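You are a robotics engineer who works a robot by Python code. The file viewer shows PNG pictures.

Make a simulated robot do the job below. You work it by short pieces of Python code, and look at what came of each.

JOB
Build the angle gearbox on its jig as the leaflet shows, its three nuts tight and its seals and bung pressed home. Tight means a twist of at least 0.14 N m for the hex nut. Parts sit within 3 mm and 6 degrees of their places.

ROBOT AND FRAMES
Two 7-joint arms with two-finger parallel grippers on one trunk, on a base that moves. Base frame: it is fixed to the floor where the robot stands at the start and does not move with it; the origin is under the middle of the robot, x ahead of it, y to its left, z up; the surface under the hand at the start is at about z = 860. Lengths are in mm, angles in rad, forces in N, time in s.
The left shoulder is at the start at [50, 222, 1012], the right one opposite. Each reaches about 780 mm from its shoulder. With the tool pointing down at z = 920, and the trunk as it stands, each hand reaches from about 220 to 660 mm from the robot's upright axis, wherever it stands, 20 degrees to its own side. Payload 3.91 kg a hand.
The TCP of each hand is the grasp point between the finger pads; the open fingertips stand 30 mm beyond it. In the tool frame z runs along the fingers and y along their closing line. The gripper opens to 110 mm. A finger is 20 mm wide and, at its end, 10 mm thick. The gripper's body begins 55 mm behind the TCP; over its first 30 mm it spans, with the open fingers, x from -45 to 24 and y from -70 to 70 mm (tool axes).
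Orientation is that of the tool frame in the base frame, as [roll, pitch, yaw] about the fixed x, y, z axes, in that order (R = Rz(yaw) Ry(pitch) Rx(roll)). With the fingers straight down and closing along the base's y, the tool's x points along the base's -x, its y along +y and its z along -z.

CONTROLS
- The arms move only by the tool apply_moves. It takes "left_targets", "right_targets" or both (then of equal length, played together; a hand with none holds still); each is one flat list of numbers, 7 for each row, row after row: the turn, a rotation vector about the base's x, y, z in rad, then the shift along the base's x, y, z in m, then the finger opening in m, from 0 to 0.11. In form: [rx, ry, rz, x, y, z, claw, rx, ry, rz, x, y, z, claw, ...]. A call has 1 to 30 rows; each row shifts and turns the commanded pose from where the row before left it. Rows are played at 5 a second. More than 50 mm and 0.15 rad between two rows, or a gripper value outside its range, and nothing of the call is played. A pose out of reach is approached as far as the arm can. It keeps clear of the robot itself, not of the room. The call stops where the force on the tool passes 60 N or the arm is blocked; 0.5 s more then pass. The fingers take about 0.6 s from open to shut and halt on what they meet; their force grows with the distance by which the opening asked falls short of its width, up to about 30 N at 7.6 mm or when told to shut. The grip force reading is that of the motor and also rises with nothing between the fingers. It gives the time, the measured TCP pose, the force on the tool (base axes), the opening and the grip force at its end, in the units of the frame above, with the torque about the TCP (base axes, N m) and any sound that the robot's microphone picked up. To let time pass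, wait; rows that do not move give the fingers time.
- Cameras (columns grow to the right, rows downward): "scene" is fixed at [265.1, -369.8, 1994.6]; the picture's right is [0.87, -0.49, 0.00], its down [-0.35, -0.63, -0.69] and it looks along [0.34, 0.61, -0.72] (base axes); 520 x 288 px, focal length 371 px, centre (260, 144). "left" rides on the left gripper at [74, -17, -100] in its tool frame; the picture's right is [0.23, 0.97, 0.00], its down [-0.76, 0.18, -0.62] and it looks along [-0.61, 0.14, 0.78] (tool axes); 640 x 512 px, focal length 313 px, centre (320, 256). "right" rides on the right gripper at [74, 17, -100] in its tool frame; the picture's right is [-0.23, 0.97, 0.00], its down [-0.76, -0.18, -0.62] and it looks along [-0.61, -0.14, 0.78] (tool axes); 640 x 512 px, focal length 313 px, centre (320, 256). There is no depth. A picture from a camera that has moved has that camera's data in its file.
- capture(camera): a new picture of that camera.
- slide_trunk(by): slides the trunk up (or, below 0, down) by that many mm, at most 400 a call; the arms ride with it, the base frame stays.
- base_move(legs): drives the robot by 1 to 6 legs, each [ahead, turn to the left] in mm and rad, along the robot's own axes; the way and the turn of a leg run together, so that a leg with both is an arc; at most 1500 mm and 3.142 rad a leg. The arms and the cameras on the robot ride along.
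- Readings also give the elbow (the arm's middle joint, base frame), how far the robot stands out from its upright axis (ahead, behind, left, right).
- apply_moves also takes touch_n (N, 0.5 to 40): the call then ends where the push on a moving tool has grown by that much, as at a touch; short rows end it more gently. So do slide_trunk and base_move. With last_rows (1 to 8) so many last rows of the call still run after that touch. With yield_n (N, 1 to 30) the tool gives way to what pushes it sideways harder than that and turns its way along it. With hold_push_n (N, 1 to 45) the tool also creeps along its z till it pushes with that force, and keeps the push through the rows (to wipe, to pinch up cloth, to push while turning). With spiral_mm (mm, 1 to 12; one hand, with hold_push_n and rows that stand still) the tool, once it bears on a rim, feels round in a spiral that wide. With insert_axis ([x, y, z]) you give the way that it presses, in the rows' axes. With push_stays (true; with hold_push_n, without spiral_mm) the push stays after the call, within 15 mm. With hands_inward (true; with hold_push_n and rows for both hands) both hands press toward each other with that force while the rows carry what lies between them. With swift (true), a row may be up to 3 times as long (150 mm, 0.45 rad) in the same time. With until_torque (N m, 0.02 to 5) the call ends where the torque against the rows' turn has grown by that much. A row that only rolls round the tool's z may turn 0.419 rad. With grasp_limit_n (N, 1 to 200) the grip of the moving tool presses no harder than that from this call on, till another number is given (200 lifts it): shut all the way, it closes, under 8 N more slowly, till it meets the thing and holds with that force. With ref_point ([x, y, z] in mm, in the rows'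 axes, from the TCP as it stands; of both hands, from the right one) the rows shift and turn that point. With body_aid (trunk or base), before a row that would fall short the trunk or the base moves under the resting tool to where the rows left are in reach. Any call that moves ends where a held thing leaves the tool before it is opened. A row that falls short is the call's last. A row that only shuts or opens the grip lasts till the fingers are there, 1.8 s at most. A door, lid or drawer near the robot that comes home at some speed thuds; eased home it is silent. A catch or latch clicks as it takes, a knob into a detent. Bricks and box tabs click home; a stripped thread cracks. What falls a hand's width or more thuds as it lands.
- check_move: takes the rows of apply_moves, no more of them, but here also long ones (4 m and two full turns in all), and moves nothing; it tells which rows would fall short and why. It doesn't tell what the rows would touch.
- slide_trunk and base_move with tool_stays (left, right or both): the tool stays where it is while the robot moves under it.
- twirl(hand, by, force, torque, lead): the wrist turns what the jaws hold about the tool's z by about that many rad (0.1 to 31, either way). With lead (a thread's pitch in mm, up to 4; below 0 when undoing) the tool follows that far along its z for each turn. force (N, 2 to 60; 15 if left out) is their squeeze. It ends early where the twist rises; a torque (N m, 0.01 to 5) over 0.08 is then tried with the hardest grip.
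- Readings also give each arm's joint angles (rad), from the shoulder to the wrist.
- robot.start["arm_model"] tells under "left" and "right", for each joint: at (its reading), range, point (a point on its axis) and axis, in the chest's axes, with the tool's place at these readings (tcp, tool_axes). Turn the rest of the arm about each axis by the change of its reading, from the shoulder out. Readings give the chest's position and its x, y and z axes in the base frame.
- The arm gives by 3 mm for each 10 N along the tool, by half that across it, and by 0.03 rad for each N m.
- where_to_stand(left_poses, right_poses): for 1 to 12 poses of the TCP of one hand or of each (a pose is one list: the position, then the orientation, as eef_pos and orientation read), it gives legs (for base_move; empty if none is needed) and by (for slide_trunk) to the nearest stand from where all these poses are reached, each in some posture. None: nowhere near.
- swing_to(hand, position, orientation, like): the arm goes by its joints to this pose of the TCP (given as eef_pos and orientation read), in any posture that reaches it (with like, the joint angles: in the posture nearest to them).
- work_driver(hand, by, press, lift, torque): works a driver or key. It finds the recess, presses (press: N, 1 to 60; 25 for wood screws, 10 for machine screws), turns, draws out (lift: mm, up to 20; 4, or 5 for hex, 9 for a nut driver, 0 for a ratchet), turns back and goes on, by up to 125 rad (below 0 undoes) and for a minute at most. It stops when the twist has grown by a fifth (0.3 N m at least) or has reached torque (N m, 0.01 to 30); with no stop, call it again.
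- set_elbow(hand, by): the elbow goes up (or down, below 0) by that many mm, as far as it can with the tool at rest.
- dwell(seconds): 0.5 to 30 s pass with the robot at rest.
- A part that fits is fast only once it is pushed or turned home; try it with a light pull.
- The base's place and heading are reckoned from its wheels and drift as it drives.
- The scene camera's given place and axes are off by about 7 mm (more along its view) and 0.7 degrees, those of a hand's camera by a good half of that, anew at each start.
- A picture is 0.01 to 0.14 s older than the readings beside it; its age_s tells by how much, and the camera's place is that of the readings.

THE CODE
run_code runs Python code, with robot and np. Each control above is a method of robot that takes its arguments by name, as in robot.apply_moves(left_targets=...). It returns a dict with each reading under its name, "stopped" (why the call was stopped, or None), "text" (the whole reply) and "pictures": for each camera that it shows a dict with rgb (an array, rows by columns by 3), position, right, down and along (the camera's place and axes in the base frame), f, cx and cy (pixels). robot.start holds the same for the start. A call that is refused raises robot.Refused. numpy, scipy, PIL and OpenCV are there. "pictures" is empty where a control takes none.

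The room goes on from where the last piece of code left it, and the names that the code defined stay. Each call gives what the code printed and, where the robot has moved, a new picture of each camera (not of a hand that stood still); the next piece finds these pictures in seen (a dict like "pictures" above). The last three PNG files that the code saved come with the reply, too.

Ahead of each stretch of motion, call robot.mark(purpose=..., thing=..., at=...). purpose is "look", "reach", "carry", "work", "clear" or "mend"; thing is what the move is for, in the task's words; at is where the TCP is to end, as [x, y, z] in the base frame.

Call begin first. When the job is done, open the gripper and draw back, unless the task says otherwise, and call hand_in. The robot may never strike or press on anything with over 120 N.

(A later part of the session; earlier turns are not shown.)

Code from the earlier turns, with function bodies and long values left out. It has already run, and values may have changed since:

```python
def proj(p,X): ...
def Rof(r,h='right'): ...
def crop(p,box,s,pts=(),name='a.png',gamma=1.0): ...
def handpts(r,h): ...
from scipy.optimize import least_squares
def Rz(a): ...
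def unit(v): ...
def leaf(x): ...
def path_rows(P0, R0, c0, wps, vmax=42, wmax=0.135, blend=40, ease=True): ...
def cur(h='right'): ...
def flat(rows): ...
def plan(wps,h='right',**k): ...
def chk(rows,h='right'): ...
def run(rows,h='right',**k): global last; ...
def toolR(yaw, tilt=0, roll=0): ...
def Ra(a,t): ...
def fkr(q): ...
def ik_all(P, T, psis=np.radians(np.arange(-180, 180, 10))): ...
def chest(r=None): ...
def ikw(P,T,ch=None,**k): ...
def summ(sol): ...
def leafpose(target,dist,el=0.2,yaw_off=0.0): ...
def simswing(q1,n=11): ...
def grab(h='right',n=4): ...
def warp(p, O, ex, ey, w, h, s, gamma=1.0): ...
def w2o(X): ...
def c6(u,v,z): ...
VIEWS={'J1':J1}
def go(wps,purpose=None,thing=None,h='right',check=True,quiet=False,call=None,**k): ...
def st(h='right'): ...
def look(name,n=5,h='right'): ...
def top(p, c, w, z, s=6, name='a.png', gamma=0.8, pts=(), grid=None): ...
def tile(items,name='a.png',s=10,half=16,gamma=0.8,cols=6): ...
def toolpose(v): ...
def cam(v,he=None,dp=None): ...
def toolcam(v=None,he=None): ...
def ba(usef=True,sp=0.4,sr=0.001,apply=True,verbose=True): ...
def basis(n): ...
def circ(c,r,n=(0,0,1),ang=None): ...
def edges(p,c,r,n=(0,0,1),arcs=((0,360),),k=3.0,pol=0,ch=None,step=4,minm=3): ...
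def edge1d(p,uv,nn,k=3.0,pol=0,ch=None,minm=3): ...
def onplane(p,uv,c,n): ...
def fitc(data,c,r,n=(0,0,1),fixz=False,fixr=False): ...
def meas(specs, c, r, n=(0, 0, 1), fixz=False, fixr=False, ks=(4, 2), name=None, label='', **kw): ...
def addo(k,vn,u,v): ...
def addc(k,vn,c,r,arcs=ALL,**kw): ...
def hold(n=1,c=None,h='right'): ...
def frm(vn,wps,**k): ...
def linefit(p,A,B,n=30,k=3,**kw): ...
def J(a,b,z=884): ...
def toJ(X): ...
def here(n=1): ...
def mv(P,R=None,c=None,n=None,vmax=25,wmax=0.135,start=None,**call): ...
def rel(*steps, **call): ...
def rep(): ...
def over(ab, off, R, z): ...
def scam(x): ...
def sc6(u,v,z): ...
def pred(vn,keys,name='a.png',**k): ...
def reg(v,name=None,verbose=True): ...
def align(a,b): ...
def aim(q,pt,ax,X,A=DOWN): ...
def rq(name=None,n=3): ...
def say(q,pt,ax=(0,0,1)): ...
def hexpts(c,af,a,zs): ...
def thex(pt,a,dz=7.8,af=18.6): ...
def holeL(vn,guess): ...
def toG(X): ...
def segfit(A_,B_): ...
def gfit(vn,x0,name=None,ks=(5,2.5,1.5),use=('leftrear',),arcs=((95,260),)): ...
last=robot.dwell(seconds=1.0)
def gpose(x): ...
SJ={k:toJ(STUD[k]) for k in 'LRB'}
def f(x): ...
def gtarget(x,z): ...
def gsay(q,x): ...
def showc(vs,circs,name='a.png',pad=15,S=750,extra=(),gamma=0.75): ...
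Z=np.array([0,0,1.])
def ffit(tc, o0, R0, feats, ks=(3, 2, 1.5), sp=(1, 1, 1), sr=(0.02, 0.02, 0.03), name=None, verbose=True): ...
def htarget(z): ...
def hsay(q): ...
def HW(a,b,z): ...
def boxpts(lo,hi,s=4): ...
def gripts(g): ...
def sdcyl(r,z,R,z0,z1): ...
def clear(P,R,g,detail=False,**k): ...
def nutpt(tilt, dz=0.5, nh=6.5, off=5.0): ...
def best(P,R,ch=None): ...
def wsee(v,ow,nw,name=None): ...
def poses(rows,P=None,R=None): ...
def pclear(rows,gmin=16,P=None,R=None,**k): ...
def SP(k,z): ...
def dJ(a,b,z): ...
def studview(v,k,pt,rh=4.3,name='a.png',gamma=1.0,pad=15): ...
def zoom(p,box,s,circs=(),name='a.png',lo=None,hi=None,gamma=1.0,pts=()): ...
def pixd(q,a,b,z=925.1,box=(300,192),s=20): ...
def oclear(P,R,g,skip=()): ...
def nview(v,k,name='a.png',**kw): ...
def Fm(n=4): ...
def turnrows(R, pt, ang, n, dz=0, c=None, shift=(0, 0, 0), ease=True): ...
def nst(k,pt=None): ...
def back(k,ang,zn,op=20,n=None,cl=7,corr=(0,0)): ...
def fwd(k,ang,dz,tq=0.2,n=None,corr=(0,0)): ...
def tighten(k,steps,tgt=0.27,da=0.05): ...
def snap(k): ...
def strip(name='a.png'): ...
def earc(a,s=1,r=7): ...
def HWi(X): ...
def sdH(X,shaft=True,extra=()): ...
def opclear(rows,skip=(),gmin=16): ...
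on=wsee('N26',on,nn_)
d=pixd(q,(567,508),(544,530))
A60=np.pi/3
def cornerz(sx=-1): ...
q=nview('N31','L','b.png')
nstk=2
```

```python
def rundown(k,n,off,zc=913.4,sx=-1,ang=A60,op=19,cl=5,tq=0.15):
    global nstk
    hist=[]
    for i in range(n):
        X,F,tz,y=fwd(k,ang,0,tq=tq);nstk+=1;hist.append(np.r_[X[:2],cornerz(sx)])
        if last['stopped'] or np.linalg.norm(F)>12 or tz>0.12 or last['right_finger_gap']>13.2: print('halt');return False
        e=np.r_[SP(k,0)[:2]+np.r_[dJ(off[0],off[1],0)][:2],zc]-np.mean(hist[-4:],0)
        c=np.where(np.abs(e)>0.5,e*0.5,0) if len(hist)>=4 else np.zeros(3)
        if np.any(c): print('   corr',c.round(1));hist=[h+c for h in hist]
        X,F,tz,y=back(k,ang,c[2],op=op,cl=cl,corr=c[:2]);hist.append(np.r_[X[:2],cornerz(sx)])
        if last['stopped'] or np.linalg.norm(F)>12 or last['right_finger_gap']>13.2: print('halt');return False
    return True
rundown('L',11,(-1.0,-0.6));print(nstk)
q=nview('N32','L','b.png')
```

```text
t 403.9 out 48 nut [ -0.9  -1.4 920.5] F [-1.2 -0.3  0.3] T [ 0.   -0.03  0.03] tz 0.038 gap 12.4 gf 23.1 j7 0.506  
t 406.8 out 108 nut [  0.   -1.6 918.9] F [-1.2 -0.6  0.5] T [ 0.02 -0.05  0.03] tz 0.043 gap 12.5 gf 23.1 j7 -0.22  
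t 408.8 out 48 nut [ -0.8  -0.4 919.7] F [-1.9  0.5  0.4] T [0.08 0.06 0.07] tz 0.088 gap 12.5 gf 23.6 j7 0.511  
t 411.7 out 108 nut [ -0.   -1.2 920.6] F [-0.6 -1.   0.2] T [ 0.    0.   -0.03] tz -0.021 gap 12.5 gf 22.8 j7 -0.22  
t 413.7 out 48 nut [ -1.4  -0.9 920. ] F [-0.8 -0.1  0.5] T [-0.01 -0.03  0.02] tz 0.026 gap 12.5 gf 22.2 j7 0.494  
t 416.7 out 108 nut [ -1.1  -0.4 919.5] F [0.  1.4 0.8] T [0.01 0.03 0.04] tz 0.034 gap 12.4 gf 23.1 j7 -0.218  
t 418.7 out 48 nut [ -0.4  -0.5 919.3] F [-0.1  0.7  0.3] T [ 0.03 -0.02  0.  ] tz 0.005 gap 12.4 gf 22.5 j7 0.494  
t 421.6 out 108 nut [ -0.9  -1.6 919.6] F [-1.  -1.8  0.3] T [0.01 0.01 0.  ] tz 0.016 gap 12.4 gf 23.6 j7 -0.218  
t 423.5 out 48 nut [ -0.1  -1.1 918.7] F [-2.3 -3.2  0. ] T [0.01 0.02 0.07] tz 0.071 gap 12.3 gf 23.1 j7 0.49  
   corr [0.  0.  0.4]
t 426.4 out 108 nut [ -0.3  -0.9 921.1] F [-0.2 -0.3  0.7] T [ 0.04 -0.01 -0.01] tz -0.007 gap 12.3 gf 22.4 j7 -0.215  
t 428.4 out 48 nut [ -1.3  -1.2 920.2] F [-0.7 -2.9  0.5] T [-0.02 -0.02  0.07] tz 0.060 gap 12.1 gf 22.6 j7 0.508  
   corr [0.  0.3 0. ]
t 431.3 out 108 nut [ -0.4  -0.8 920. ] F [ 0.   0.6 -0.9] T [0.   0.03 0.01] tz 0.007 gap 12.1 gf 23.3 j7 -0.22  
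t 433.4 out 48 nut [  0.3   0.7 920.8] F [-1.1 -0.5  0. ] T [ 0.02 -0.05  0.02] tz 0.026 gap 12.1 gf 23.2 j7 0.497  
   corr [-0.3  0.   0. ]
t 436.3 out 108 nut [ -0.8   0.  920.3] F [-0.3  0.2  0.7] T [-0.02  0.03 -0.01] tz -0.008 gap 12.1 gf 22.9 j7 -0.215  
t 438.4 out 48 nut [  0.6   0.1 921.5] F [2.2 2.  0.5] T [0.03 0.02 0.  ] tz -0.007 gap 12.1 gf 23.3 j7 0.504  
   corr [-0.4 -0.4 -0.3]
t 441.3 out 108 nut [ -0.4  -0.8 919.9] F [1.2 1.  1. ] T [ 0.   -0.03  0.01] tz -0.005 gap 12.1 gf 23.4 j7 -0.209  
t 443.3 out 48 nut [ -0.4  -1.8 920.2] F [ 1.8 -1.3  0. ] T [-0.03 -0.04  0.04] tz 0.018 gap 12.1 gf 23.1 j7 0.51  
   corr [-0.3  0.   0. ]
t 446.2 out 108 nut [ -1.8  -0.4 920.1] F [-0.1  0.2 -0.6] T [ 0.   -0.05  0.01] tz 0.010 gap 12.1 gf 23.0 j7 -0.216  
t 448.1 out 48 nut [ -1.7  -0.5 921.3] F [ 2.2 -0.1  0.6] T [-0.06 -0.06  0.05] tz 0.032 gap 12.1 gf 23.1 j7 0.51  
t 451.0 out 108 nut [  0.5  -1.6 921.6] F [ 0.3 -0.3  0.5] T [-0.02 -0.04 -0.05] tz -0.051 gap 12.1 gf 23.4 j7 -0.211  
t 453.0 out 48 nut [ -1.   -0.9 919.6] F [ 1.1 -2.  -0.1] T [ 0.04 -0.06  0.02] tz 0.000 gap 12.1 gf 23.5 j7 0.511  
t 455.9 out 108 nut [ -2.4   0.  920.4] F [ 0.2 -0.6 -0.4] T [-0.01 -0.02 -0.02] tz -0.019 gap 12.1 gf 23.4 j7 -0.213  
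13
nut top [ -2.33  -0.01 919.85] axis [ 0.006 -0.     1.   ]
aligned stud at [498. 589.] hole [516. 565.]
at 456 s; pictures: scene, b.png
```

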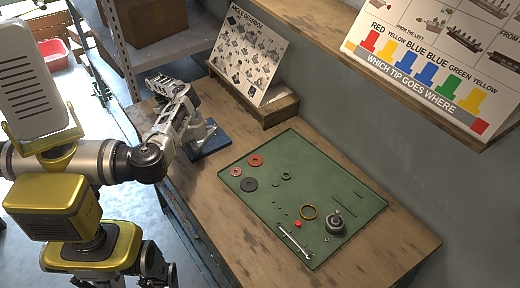

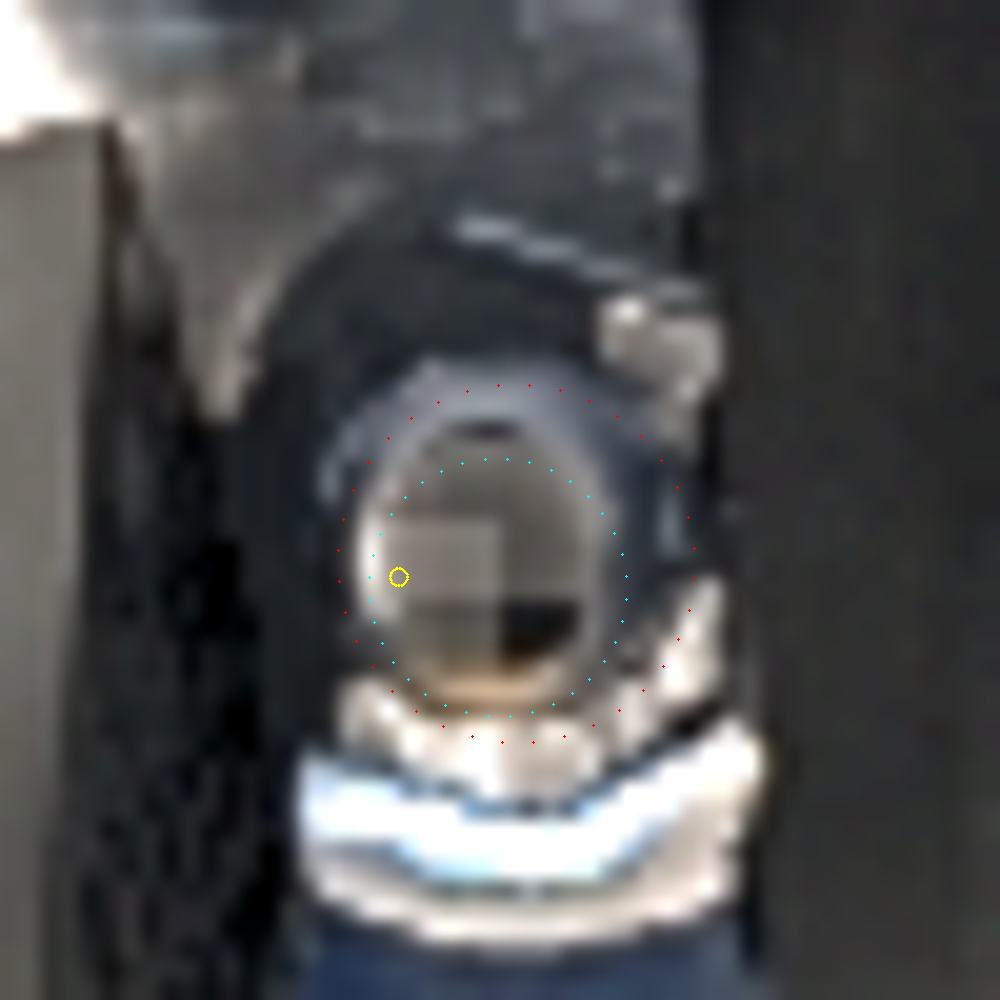

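```python
rundown('L',13,(-1.0,-0.8),zc=913.2,cl=3);print(nstk)
q=nview('N33','L','b.png')
```

```text
t 457.9 out 48 nut [ -0.6  -0.  920. ] F [ 2.7 -0.1  0.1] T [-0.05 -0.03  0.03] tz 0.007 gap 12.1 gf 23.3 j7 0.506  
t 460.6 out 108 nut [ -0.8  -1.1 919.5] F [ 0.6 -1.  -0.6] T [ 0.01 -0.01  0.06] tz 0.059 gap 12.2 gf 28.0 j7 -0.216  
t 462.6 out 48 nut [ -1.2  -0.3 919.4] F [ 2.5 -1.3 -0.1] T [-0.03 -0.07  0.04] tz 0.013 gap 12.2 gf 29.4 j7 0.515  
t 465.5 out 108 nut [ -1.1  -0.9 919.9] F [-0.2 -0.1  0.5] T [-0.02  0.02  0.  ] tz 0.002 gap 12.2 gf 29.6 j7 -0.215  
t 467.4 out 48 nut [ -2.4  -0.1 919.7] F [ 2.2 -0.5  0.1] T [-0.04 -0.04  0.03] tz 0.009 gap 12.1 gf 29.3 j7 0.496  
t 470.3 out 108 nut [ -1.1  -0.8 920.8] F [-0.2 -2.1  1.1] T [-0.02  0.    0.01] tz 0.021 gap 12.1 gf 29.2 j7 -0.218  
t 472.2 out 48 nut [ -1.9  -0.4 920.8] F [ 2.7 -0.6  0.2] T [-0.06 -0.09  0.06] tz 0.035 gap 12.1 gf 29.8 j7 0.506  
   corr [0.3 0.  0. ]
t 475.1 out 108 nut [ -0.2  -0.2 919.7] F [ 0.1 -0.4  0.4] T [-0.02 -0.03  0.  ] tz 0.001 gap 12.1 gf 29.6 j7 -0.216  
t 477.0 out 48 nut [ -0.9  -0.2 920.5] F [ 1.7 -1.6 -1. ] T [0.01 0.01 0.02] tz -0.003 gap 12.1 gf 29.9 j7 0.506  
   corr [ 0.   0.  -0.3]
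t 479.9 out 108 nut [ -0.4  -0.6 919.9] F [ 0.7 -0.6  0.1] T [-0.01  0.    0.  ] tz -0.004 gap 12.1 gf 29.6 j7 -0.215  
t 481.9 out 48 nut [  0.2  -2.1 920.6] F [ 2.  -1.3  0. ] T [ 0.03 -0.03  0.06] tz 0.037 gap 12.1 gf 29.4 j7 0.508  
   corr [-0.3  0.   0. ]
t 484.8 out 108 nut [ -2.1  -1.1 919.5] F [ 1.4  1.3 -0.1] T [0.03 0.01 0.03] tz 0.012 gap 12.2 gf 30.0 j7 -0.216  
t 486.9 out 48 nut [ -0.7  -0.7 919.1] F [ 1.5 -1.  -0.5] T [ 0.08 -0.11  0.04] tz 0.022 gap 12.2 gf 29.1 j7 0.513  
t 489.8 out 108 nut [ -1.9  -0.7 919.4] F [ 0.1  1.  -0.1] T [-0.06  0.01  0.  ] tz -0.005 gap 12.2 gf 28.8 j7 -0.213  
t 491.8 out 48 nut [  0.4  -0.7 920.4] F [ 2.1 -1.   0.7] T [-0.05 -0.16 -0.01] tz -0.032 gap 12.2 gf 29.7 j7 0.508  
t 495.0 out 108 nut [ -1.8   0.1 919.5] F [ 0.2 -0.1  0.7] T [ 0.01  0.02 -0.01] tz -0.011 gap 12.2 gf 29.4 j7 -0.222  
t 497.0 out 48 nut [ -0.3   0.1 920.4] F [2.6 1.4 0.4] T [ 0.06 -0.06  0.05] tz 0.037 gap 12.1 gf 29.6 j7 0.511  
   corr [ 0.  -0.3  0. ]
t 500.1 out 108 nut [ -0.9   0.8 920.4] F [ 1.1 -1.2 -0.4] T [0.04 0.   0.01] tz 0.006 gap 12.1 gf 30.2 j7 -0.213  
t 502.0 out 48 nut [ -1.7   1.1 920.1] F [ 3.  -0.1  4.2] T [-0.05  0.    0.13] tz 0.105 gap 12.2 gf 29.8 j7 0.506  
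   corr [ 0.  -0.6  0. ]
t 504.9 out 108 nut [ -2.1  -0.5 920.9] F [ 1.1 -0.1  1.2] T [-0.02 -0.01  0.02] tz 0.011 gap 12.2 gf 29.6 j7 -0.222  
t 507.6 out 61 nut [ -1.2  -0.8 921.3] F [ 0.8 -0.5  0.7] T [-0.05  0.01 -0.03] tz -0.039 gap 12.2 gf 29.7 j7 0.328 stopped in row 7 (right hand): the torque grew by the amount asked; the commanded pose is now the measured one 
halt
24
nut top [ -1.27  -0.26 920.59] axis [-0.005 -0.002  1.   ]
aligned stud at [499. 586.] hole [516. 565.]
at 508 s; pictures: scene, right, b.png
```

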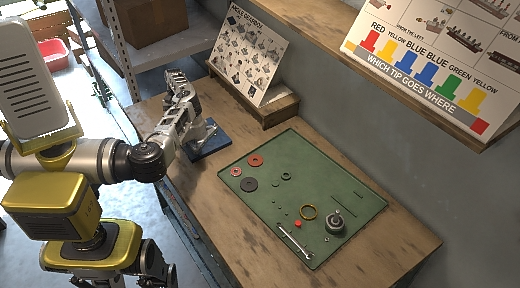

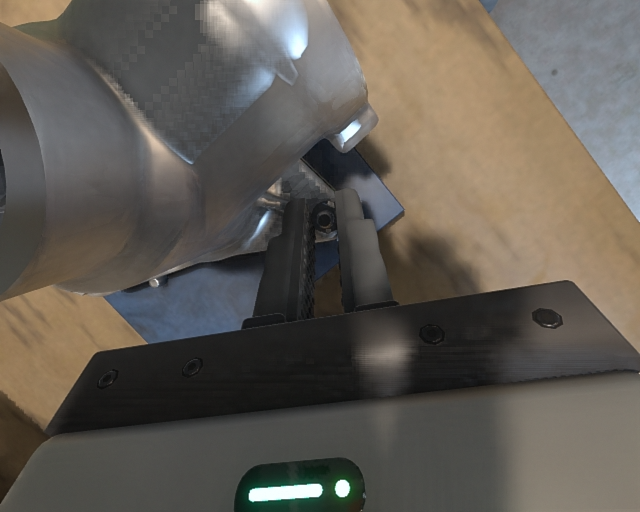

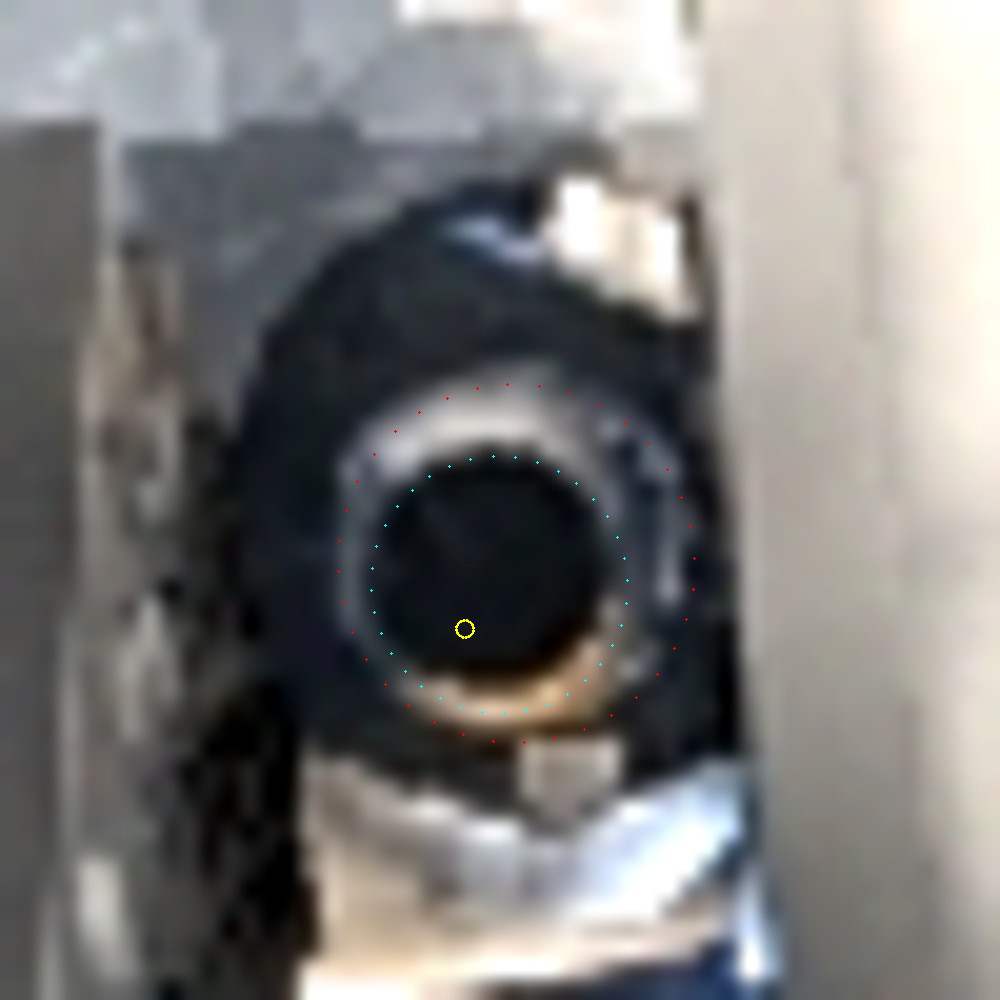

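```python
X,F,tz,y=fwd('L',np.radians(13),0,tq=0.22,n=4)
def deepgrip(k,ang,sx=-1,op=19,corr=(0,0)):
    P,R=cur();n=int(np.ceil(ang/0.149+0.9))
    run([[0,0,0,0,0,0,op/1000]]+turnrows(R,on,ang,n,c=op,shift=(corr[0],corr[1],0))+[[0,0,0,0,0,0,0.0155]]);nst(k)
    rel(*[(0,0,-0.7)]*4,touch_n=2.5);print('corner',round(cornerz(sx),1))
    run([[0,0,0,0,0,0.0003,0],[0,0,0,0,0,0,0]]);nst(k)
def steps(k,n,lim,da=0.07):
    hi=0
    for i in range(n):
        run(turnrows(cur()[1],on,-da,1,c=0));X,F,tz,y=nst(k);snap(k)
        hi+=tz>0.19
        if hi>=3 or last['right_finger_gap']>13.0 or np.linalg.norm(F)>12 or (y-lim+180)%360-180<0: break
deepgrip('L',A60)
ims=[];snap('L')
if last['right_finger_gap']<13: steps('L',14,52)
strip()
```

```text
t 509.4 out 48 nut [ -1.6   0.2 919.9] F [-0.7  1.7  0.8] T [-0.04  0.02  0.16] tz 0.175 gap 12.2 gf 29.3 j7 0.51  
t 512.8 out 108 nut [ -0.1   0.4 919.6] F [0.1 0.2 0.7] T [ 0.    0.03 -0.02] tz -0.022 gap 15.1 gf 0.1 j7 -0.206  
  now [496.03 784.73 943.63] J [-43.58  74.07 943.63] z [ 0.203 -0.401 -0.893] F [0.0, 0.0, 0.1] T [0.0, 0.0, 0.04] gap 15.1 gf 0.1 stopped in row 4 (right hand): the force on the tool changed by as much as was asked; the commanded pose now lies on the row's line, as far along as the tool got
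corner 912.0
t 515.2 out 108 nut [ -0.9  -0.  919.2] F [0.8 1.5 1.9] T [ 0.   -0.01  0.  ] tz -0.014 gap 12.3 gf 30.0 j7 -0.208  
t 515.7 out 105 nut [ -1.3   0.7 919.8] F [-0.1  0.9 -0.1] T [-0.03  0.08  0.28] tz 0.278 gap 12.4 gf 29.9 j7 -0.178  
t 516.1 out 101 nut [ -1.4   1.6 919.4] F [-0.4  0.1 -0.1] T [-0.03  0.05  0.25] tz 0.253 gap 13.0 gf 29.9 j7 -0.143  
t 516.6 out 96 nut [ -1.5  -1.  918.7] F [-0.1 -0.2  0. ] T [-0.01  0.19  0.2 ] tz 0.201 gap 12.7 gf 29.6 j7 -0.096
at 517 s; pictures: scene, right, a.png
```

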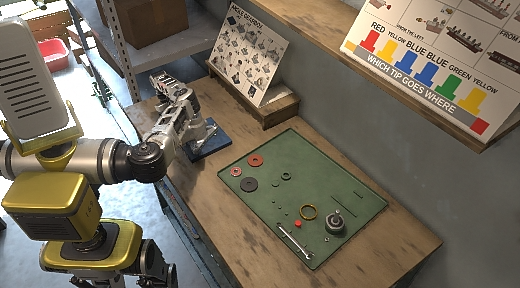

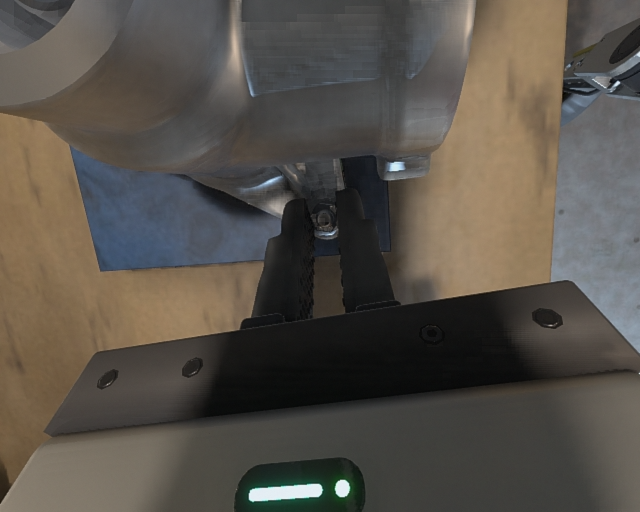

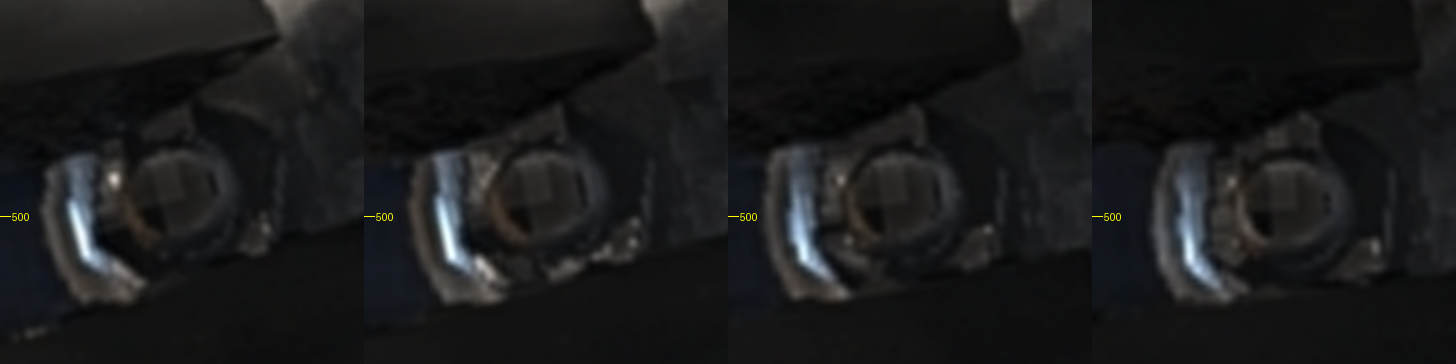

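```python
robot.mark(purpose='clear',thing='left nut',at=[float(x) for x in cur()[0]+Z*20])
q=rel((0,0,0,19),(0,0.5,6,19),(-1,4,12,19))
look('N34');zoom(cam('N34'),(295,175,365,245),14,[(SP('L',913.2),8)],'b.png',gamma=0.9)
nC,_=meas([('N23',((0,360),)),('N24',((0,360),)),('N26',((0,360),))],np.array([776.8,92,870.2]),4.3,fixz=True,ks=(3,1.5),label='nut C hole',pol=1)
top(cam('N26'),nC,(30,30),870.2,30,'a.png',0.8,pts=hexpts(nC,13,np.radians(54+30),[870.2]),grid=5)
tN=np.radians(28);ptN=nutpt(tN,0.4,off=4.5);print(ptN)
RA=toolR(np.radians(54),tN)
P0,R0=cur()
G=nC*[1,1,0]+Z*863.5-RA@ptN
w=[(P0+[-12,20,35],R0,19),(J(-95,65,1050),R0,19),(J(-90,-110,1050),toolR(np.radians(95),np.radians(-15)),19),(G+[-75,60,125],toolR(np.radians(58),np.radians(24)),19),(G+[-10,-12,50],RA,19),(G+[-3,-4,20],RA,19)]
rows=plan(w);pclear(rows);opclear(rows);c=chk(rows)
```

```text
now [497.61 789.04 962.02] J [-41.42  78.12 962.02] z [ 0.109 -0.435 -0.894] F [0.5, -0.1, -0.5] T [0.02, -0.02, 0.0] gap 18.8 gf 0.0 None
nut C hole c [776.93  92.27 870.2 ] dia 8.85 err 0.27 n 242
[ 6.215  0.    32.466]
clearance {'fing': (10.1, 0), 'body': (41.8, 6), 'wrist': (109.2, 0), 'cam': (49.2, 0)}
tray clearance {'fing': (11.7, 23), 'body': (47.1, 23), 'wrist': (113.9, 23), 'cam': (145.4, 23)}
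24 rows: every row is in reach
at 518 s; pictures: scene, right, b.png, a.png
```

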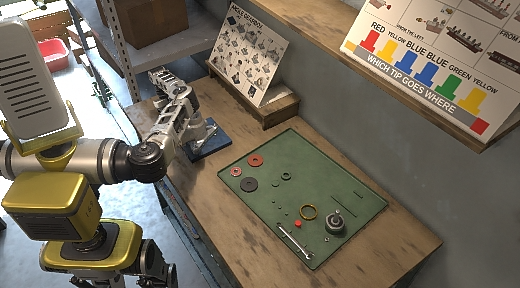

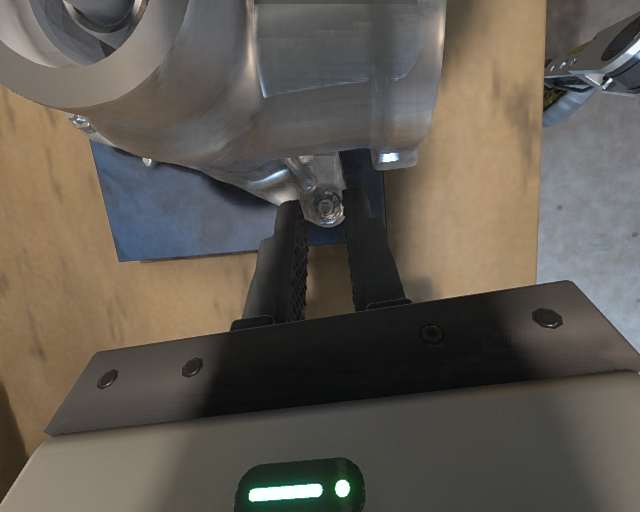

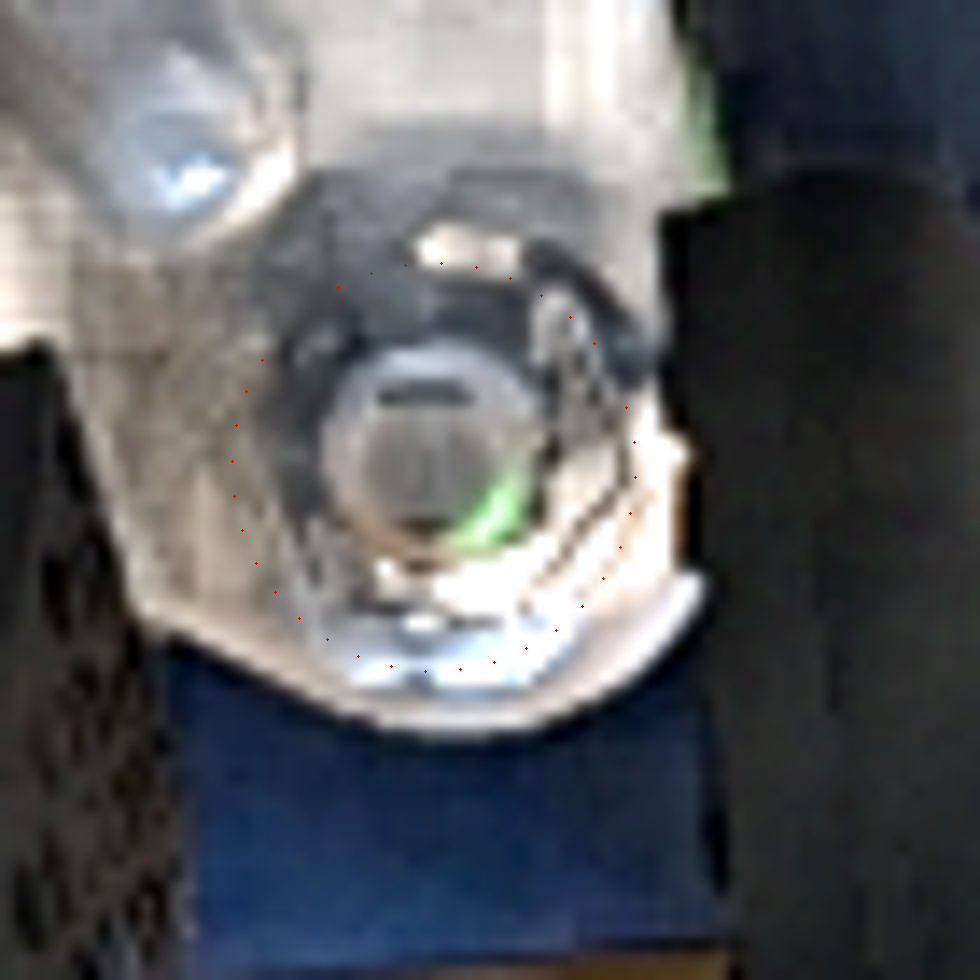

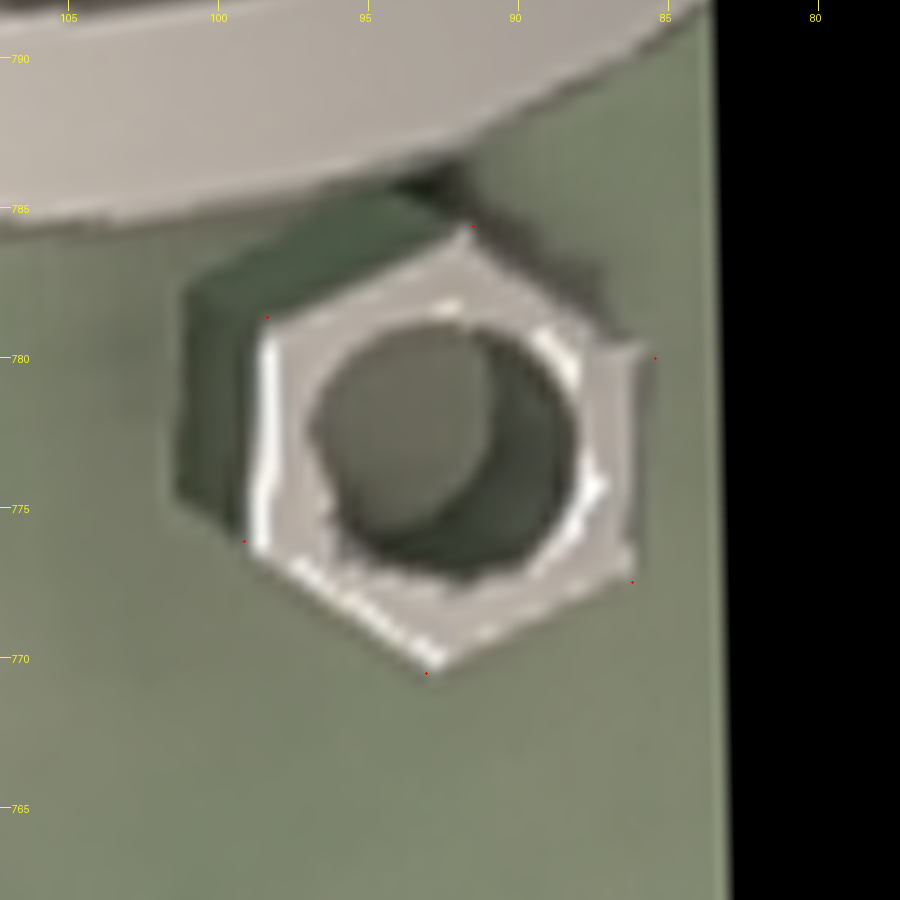

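```python
RA=toolR(np.radians(56),tN)
G=nC*[1,1,0]+Z*863.5-RA@ptN
w[-2]=(G+[-10,-12,50],RA,19);w[-1]=(G+[-3,-4,20],RA,19)
go(w,'reach','third nut')
look('N35');q=cam('N35')
zoom(q,(290,170,370,250),12,[(nC,4.4)],pts=hexpts(nC,13,np.radians(56+30),[870.2,863.5]))
```

```text
24 rows: every row is in reach
stop: None t 523.4 P [767.8, 80.9, 914.0] z [ 0.263  0.39  -0.882] y [-0.83   0.557 -0.001] F [0.0, 0.2, 0.0] T [0.02, 0.01, -0.02] gap 18.8 gf 0.1 
   q [1.955, 2.253, -2.004, 0.848, 1.974, -1.197, -1.41] elb [453.4, 100.0, 1155.9] chest z 1230.5
   > right joints allow a turn about the tool's z of: [4.538, -1.571]
at 523 s; pictures: scene, right, a.png
```

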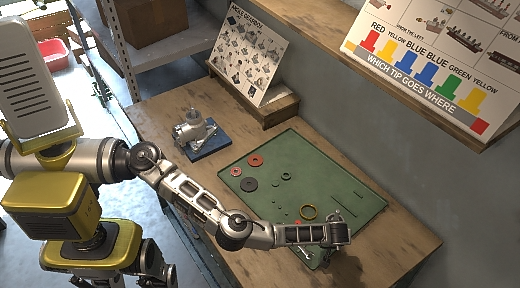

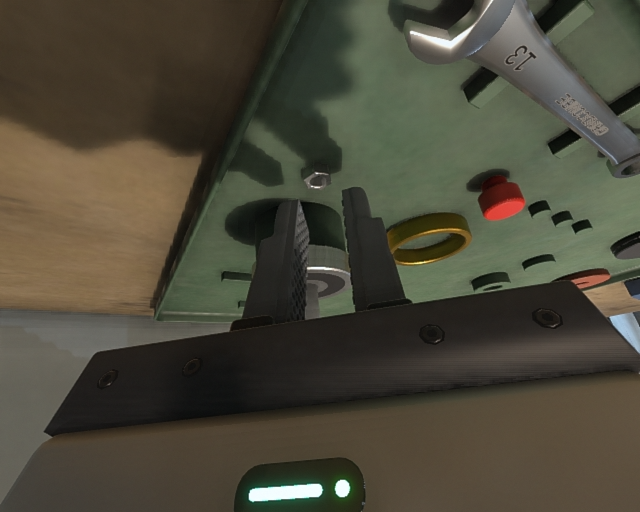

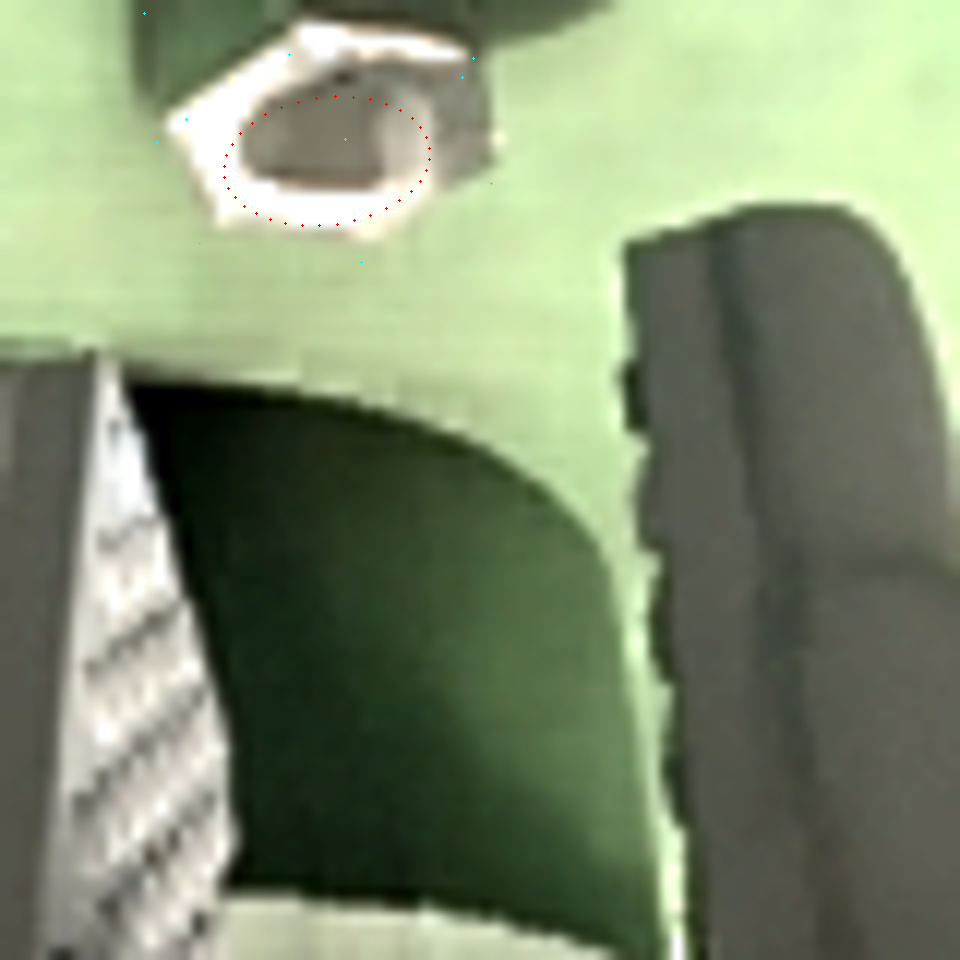

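```python
c1=onplane(q,np.array([[290+334/12,170+130/12]]),[0,0,870.2],Z)[0];print(c1-nC)
G=(nC*0.6+c1*0.4)*[1,1,0]+Z*863.5-RA@ptN;d=G-q['P'];print(d)
q=rel((d[0]*.5,d[1]*.5,d[2]*0.45,19),(d[0]*.5,d[1]*.5,d[2]*0.33),(0,0,d[2]*0.12),(0,0,d[2]*0.1),(0,0,-0.8),(0,0,-0.8),(0,0,-0.8),touch_n=2.5)
look('N36');q=cam('N36');cz=(q['P']+q['R']@[10,0,30])[2];print('corner z',cz)
zt=cz+6.8
X=onplane(q,proj(q,(q['P']+q['R']@ptN+Z*6.6)[None]),[0,0,zt],Z)[0]
zoom(q,(290,170,360,240),14,[(X,4.4)],pts=hexpts(X,13,np.radians(56+30),[zt,zt-6.6]))
```

```text
[-1.774 -1.332  0.   ]
[  3.448   2.304 -19.272]
  now [771.01  83.15 895.25] J [ 131.91 -658.76  895.25] z [ 0.264  0.388 -0.883] F [0.0, -0.6, -0.3] T [0.01, -0.02, 0.0] gap 18.8 gf 0.1 stopped in row 7 (right hand): the force on the tool changed by as much as was asked; the commanded pose now lies on the row's line, as far along as the tool got
corner z 864.0666969579257
at 526 s; pictures: scene, right, a.png
```

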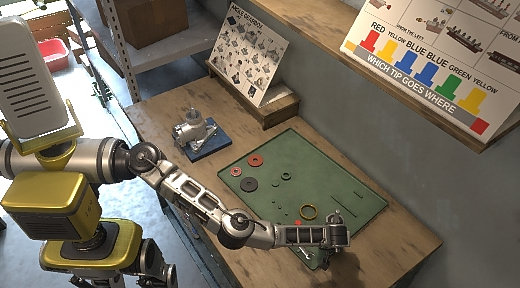

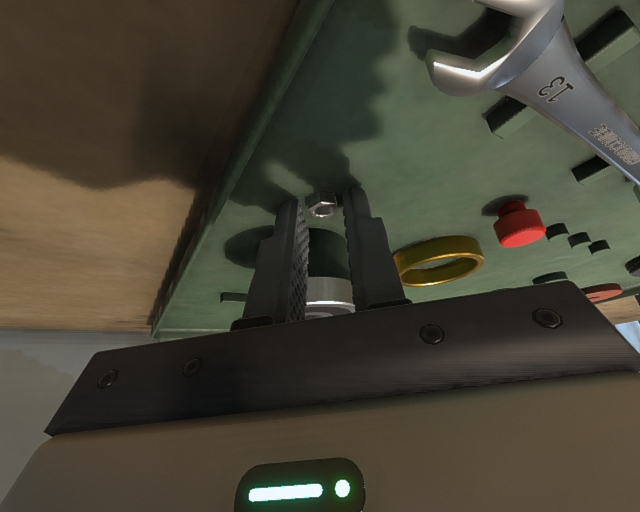

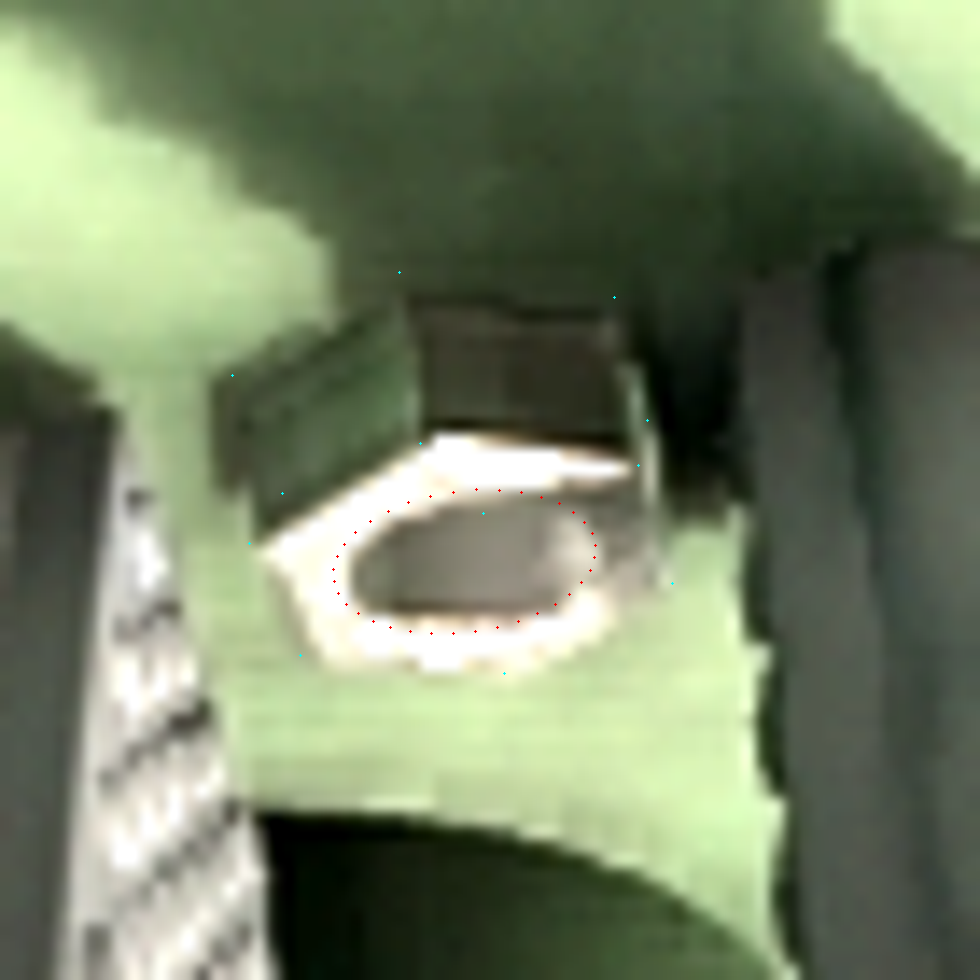

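```python
on=q['R'].T@(X-q['P']);nn_=q['R'].T@Z;print(on)
q=rel((0,0,0.1,0),(0,0,0,0),grasp_limit_n=15)
look('N37')
robot.mark(purpose='carry',thing='third nut onto the right stud',at=[float(x) for x in SP('R',955)])
q=rel((0,0,6),(-3,-3,14),(-8,-4,16))
look('N38')
tc=toolcam('N38');q=cam('N38');X=q['P']+q['R']@on
zoom(q,(290,170,360,240),14,[(X,4.4)],pts=hexpts(X,13,np.radians(56+30),[X[2],X[2]-6.6]))
P0,R0=cur()
Rb=align(R0@nn_,Z)@R0;Rb=Rz(np.radians(290-180+8-56))@Rb
T=SP('R',925.1+6.7+12)-Rb@on
w=[(P0+[-70,50,75],Rz(0.15)@R0,0),(T+[50,-110,45],Rb,0),(T+[6,-14,20],Rb,0),(T,Rb,0)]
pclear(plan(w),gmin=13);opclear(plan(w));rows=plan(w);c=chk(rows)
Pe,Re,_=poses(rows)[-1]
c=chk(rows+turnrows(Re,on,-np.radians(62),4,dz=-24)+turnrows(Rz(-np.radians(62))@Re,on,np.radians(62),4))
```

```text
[ 3.679  0.094 25.658]
  now [770.97  83.14 895.25] J [ 131.87 -658.76  895.25] z [ 0.264  0.388 -0.883] F [-0.8, -0.5, -0.1] T [0.01, 0.0, 0.02] gap 12.3 gf 15.2 None
  now [759.36  76.74 931.4 ] J [ 119.49 -663.49  931.4 ] z [ 0.263  0.389 -0.883] F [-0.5, -0.6, -0.4] T [-0.01, 0.02, 0.01] gap 12.3 gf 14.8 None
clearance {'fing': (6.2, 17), 'body': (22.3, 17), 'wrist': (91.0, 17), 'cam': (121.7, 17)}
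tray clearance {'fing': (22.7, 0), 'body': (63.9, 0), 'wrist': (136.7, 0), 'cam': (160.1, 7)}
18 rows: every row is in reach
26 rows: every row is in reach
at 528 s; pictures: scene, right, a.png
```

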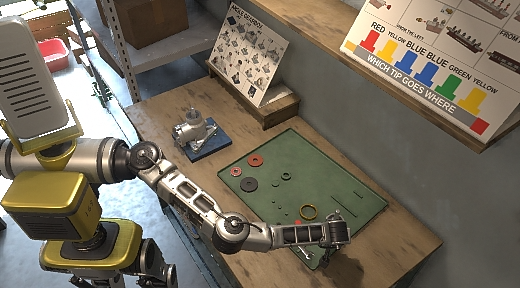

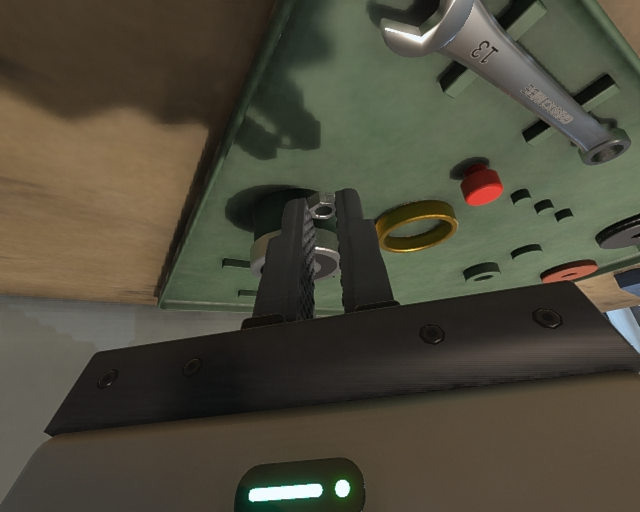

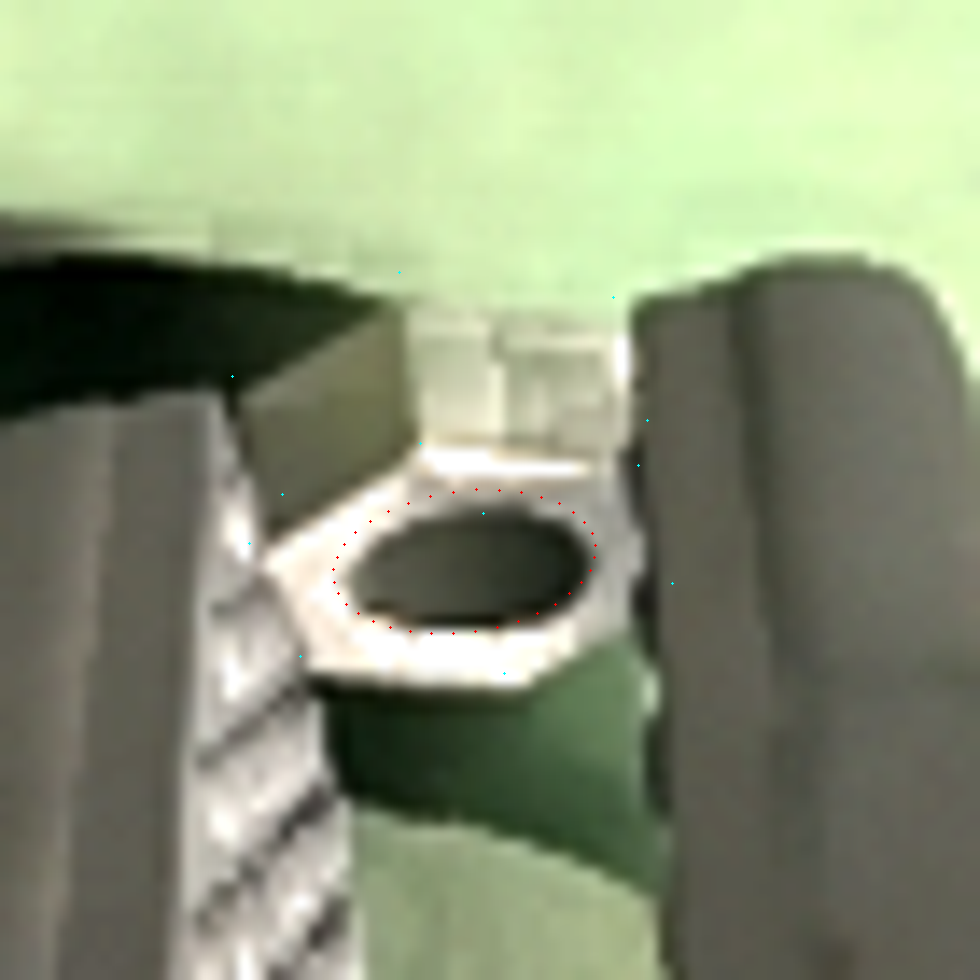

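```python
q=cam('N38');cz=(q['P']+q['R']@[10,0,30])[2]
obs_b={ (405,303),(238,402),(617,320)};obs_t={(424,447),(262,555),(315,680),(525,686)}
def hexres(x,zb):
    c=np.r_[x[:2],0];B=(proj(q,hexpts(c,13,np.radians(86),[zb]))-(290,170))*14;Tp=(proj(q,hexpts(c,13,np.radians(86),[zb+x[2]]))-(290,170))*14
    r=[]
    for o,S in ((obs_b,B),(obs_t,Tp)):
        for u in o: r+=list(S[np.argmin(np.linalg.norm(S-u,axis=1))]-u)
    r+=list(((proj(q,np.r_[x[:2],zb+x[2]])-(290,170))*14-(468,570))*1.5)
    return np.array(r)/14
for dz in (-0.4,0,0.4):
    s=least_squares(hexres,np.r_[X[:2],5.5],args=(cz+dz,));print(dz,s.x[2].round(2),np.abs(s.fun).mean().round(2),(q['R'].T@(np.r_[s.x[:2],cz+dz+s.x[2]]-q['P'])).round(2))
nC2,_=meas([('N23',((0,360),)),('N24',((0,360),)),('N26',((0,360),))],np.array([776.8,92,868.9]),4.3,fixz=True,ks=(3,1.5),label='nut C hole',pol=1)
for v in ('N36','N37'): p=cam(v);print(p['R'].T@(np.r_[nC2[:2],(p['P']+p['R']@[10,0,30])[2]+5.5]-p['P']))
```

```text
-0.4 6.19 0.38 [ 2.08 -0.02 27.65]
0 6.14 0.38 [ 2.41  0.05 27.08]
0.4 6.1 0.38 [ 2.75  0.12 26.5 ]
nut C hole c [776.5   91.68 868.9 ] dia 8.91 err 0.24 n 243
[ 3.092  0.284 27.441]
[ 3.069  0.255 27.454]
at 528 s; pictures: none, as the robot has not moved
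```

```python
on=np.array([2.7,0.1,26.9])
Rb=align(R0@nn_,Z)@R0;Rb=Rz(np.radians(288-180+8-56))@Rb
T=SP('R',925.1+6.2+9)-Rb@on
w=[(P0+[-70,50,75],Rz(0.15)@R0,0),(T+[50,-110,45],Rb,0),(T+[8,-18,18],Rb,0),(T,Rb,0)]
pclear(plan(w),gmin=13)
go(w,'carry','third nut onto the right stud',vmax=38)
look('N39');q=cam('N39');X=q['P']+q['R']@on;print((toJ(X)-np.r_[SJ['R'][:2],0]).round(2))
zoom(q,(285,135,365,225),12,[(X,4.4),(SP('R',925.1),3),(SP('R',913.2),8),(SP('R',913.2),4)])
qr=reg(VIEWS['N39'],'b.png');print((toJ(qr['P']+qr['R']@on)-np.r_[SJ['R'][:2],0]).round(2))
```

```text
clearance {'fing': (8.3, 17), 'body': (21.8, 17), 'wrist': (91.9, 17), 'cam': (123.2, 17)}
19 rows: every row is in reach
stop: None t 532.3 P [523.6, 640.7, 965.4] z [-0.203  0.425 -0.882] y [-0.897 -0.442 -0.007] F [-0.1, 0.3, -0.1] T [0.0, -0.01, 0.01] gap 12.3 gf 14.8 
   q [1.424, 1.36, -1.768, 2.07, 1.506, -0.813, -0.286] elb [609.8, 287.7, 1217.2] chest z 1232.9
   > right joints allow a turn about the tool's z of: [3.142, -2.618]
[ -0.35   1.2  940.47]
reg [28, 13, 30] d [-0.01 -0.52 -0.04] [-0.9  0.2 -0.7] bias 0.35 cost 4.6 TCP in J [-36.26 -72.77 965.44] z [-0.141  0.448 -0.883]
[ -0.44   0.67 940.42]
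at 532 s; pictures: scene, right, a.png, b.png
```

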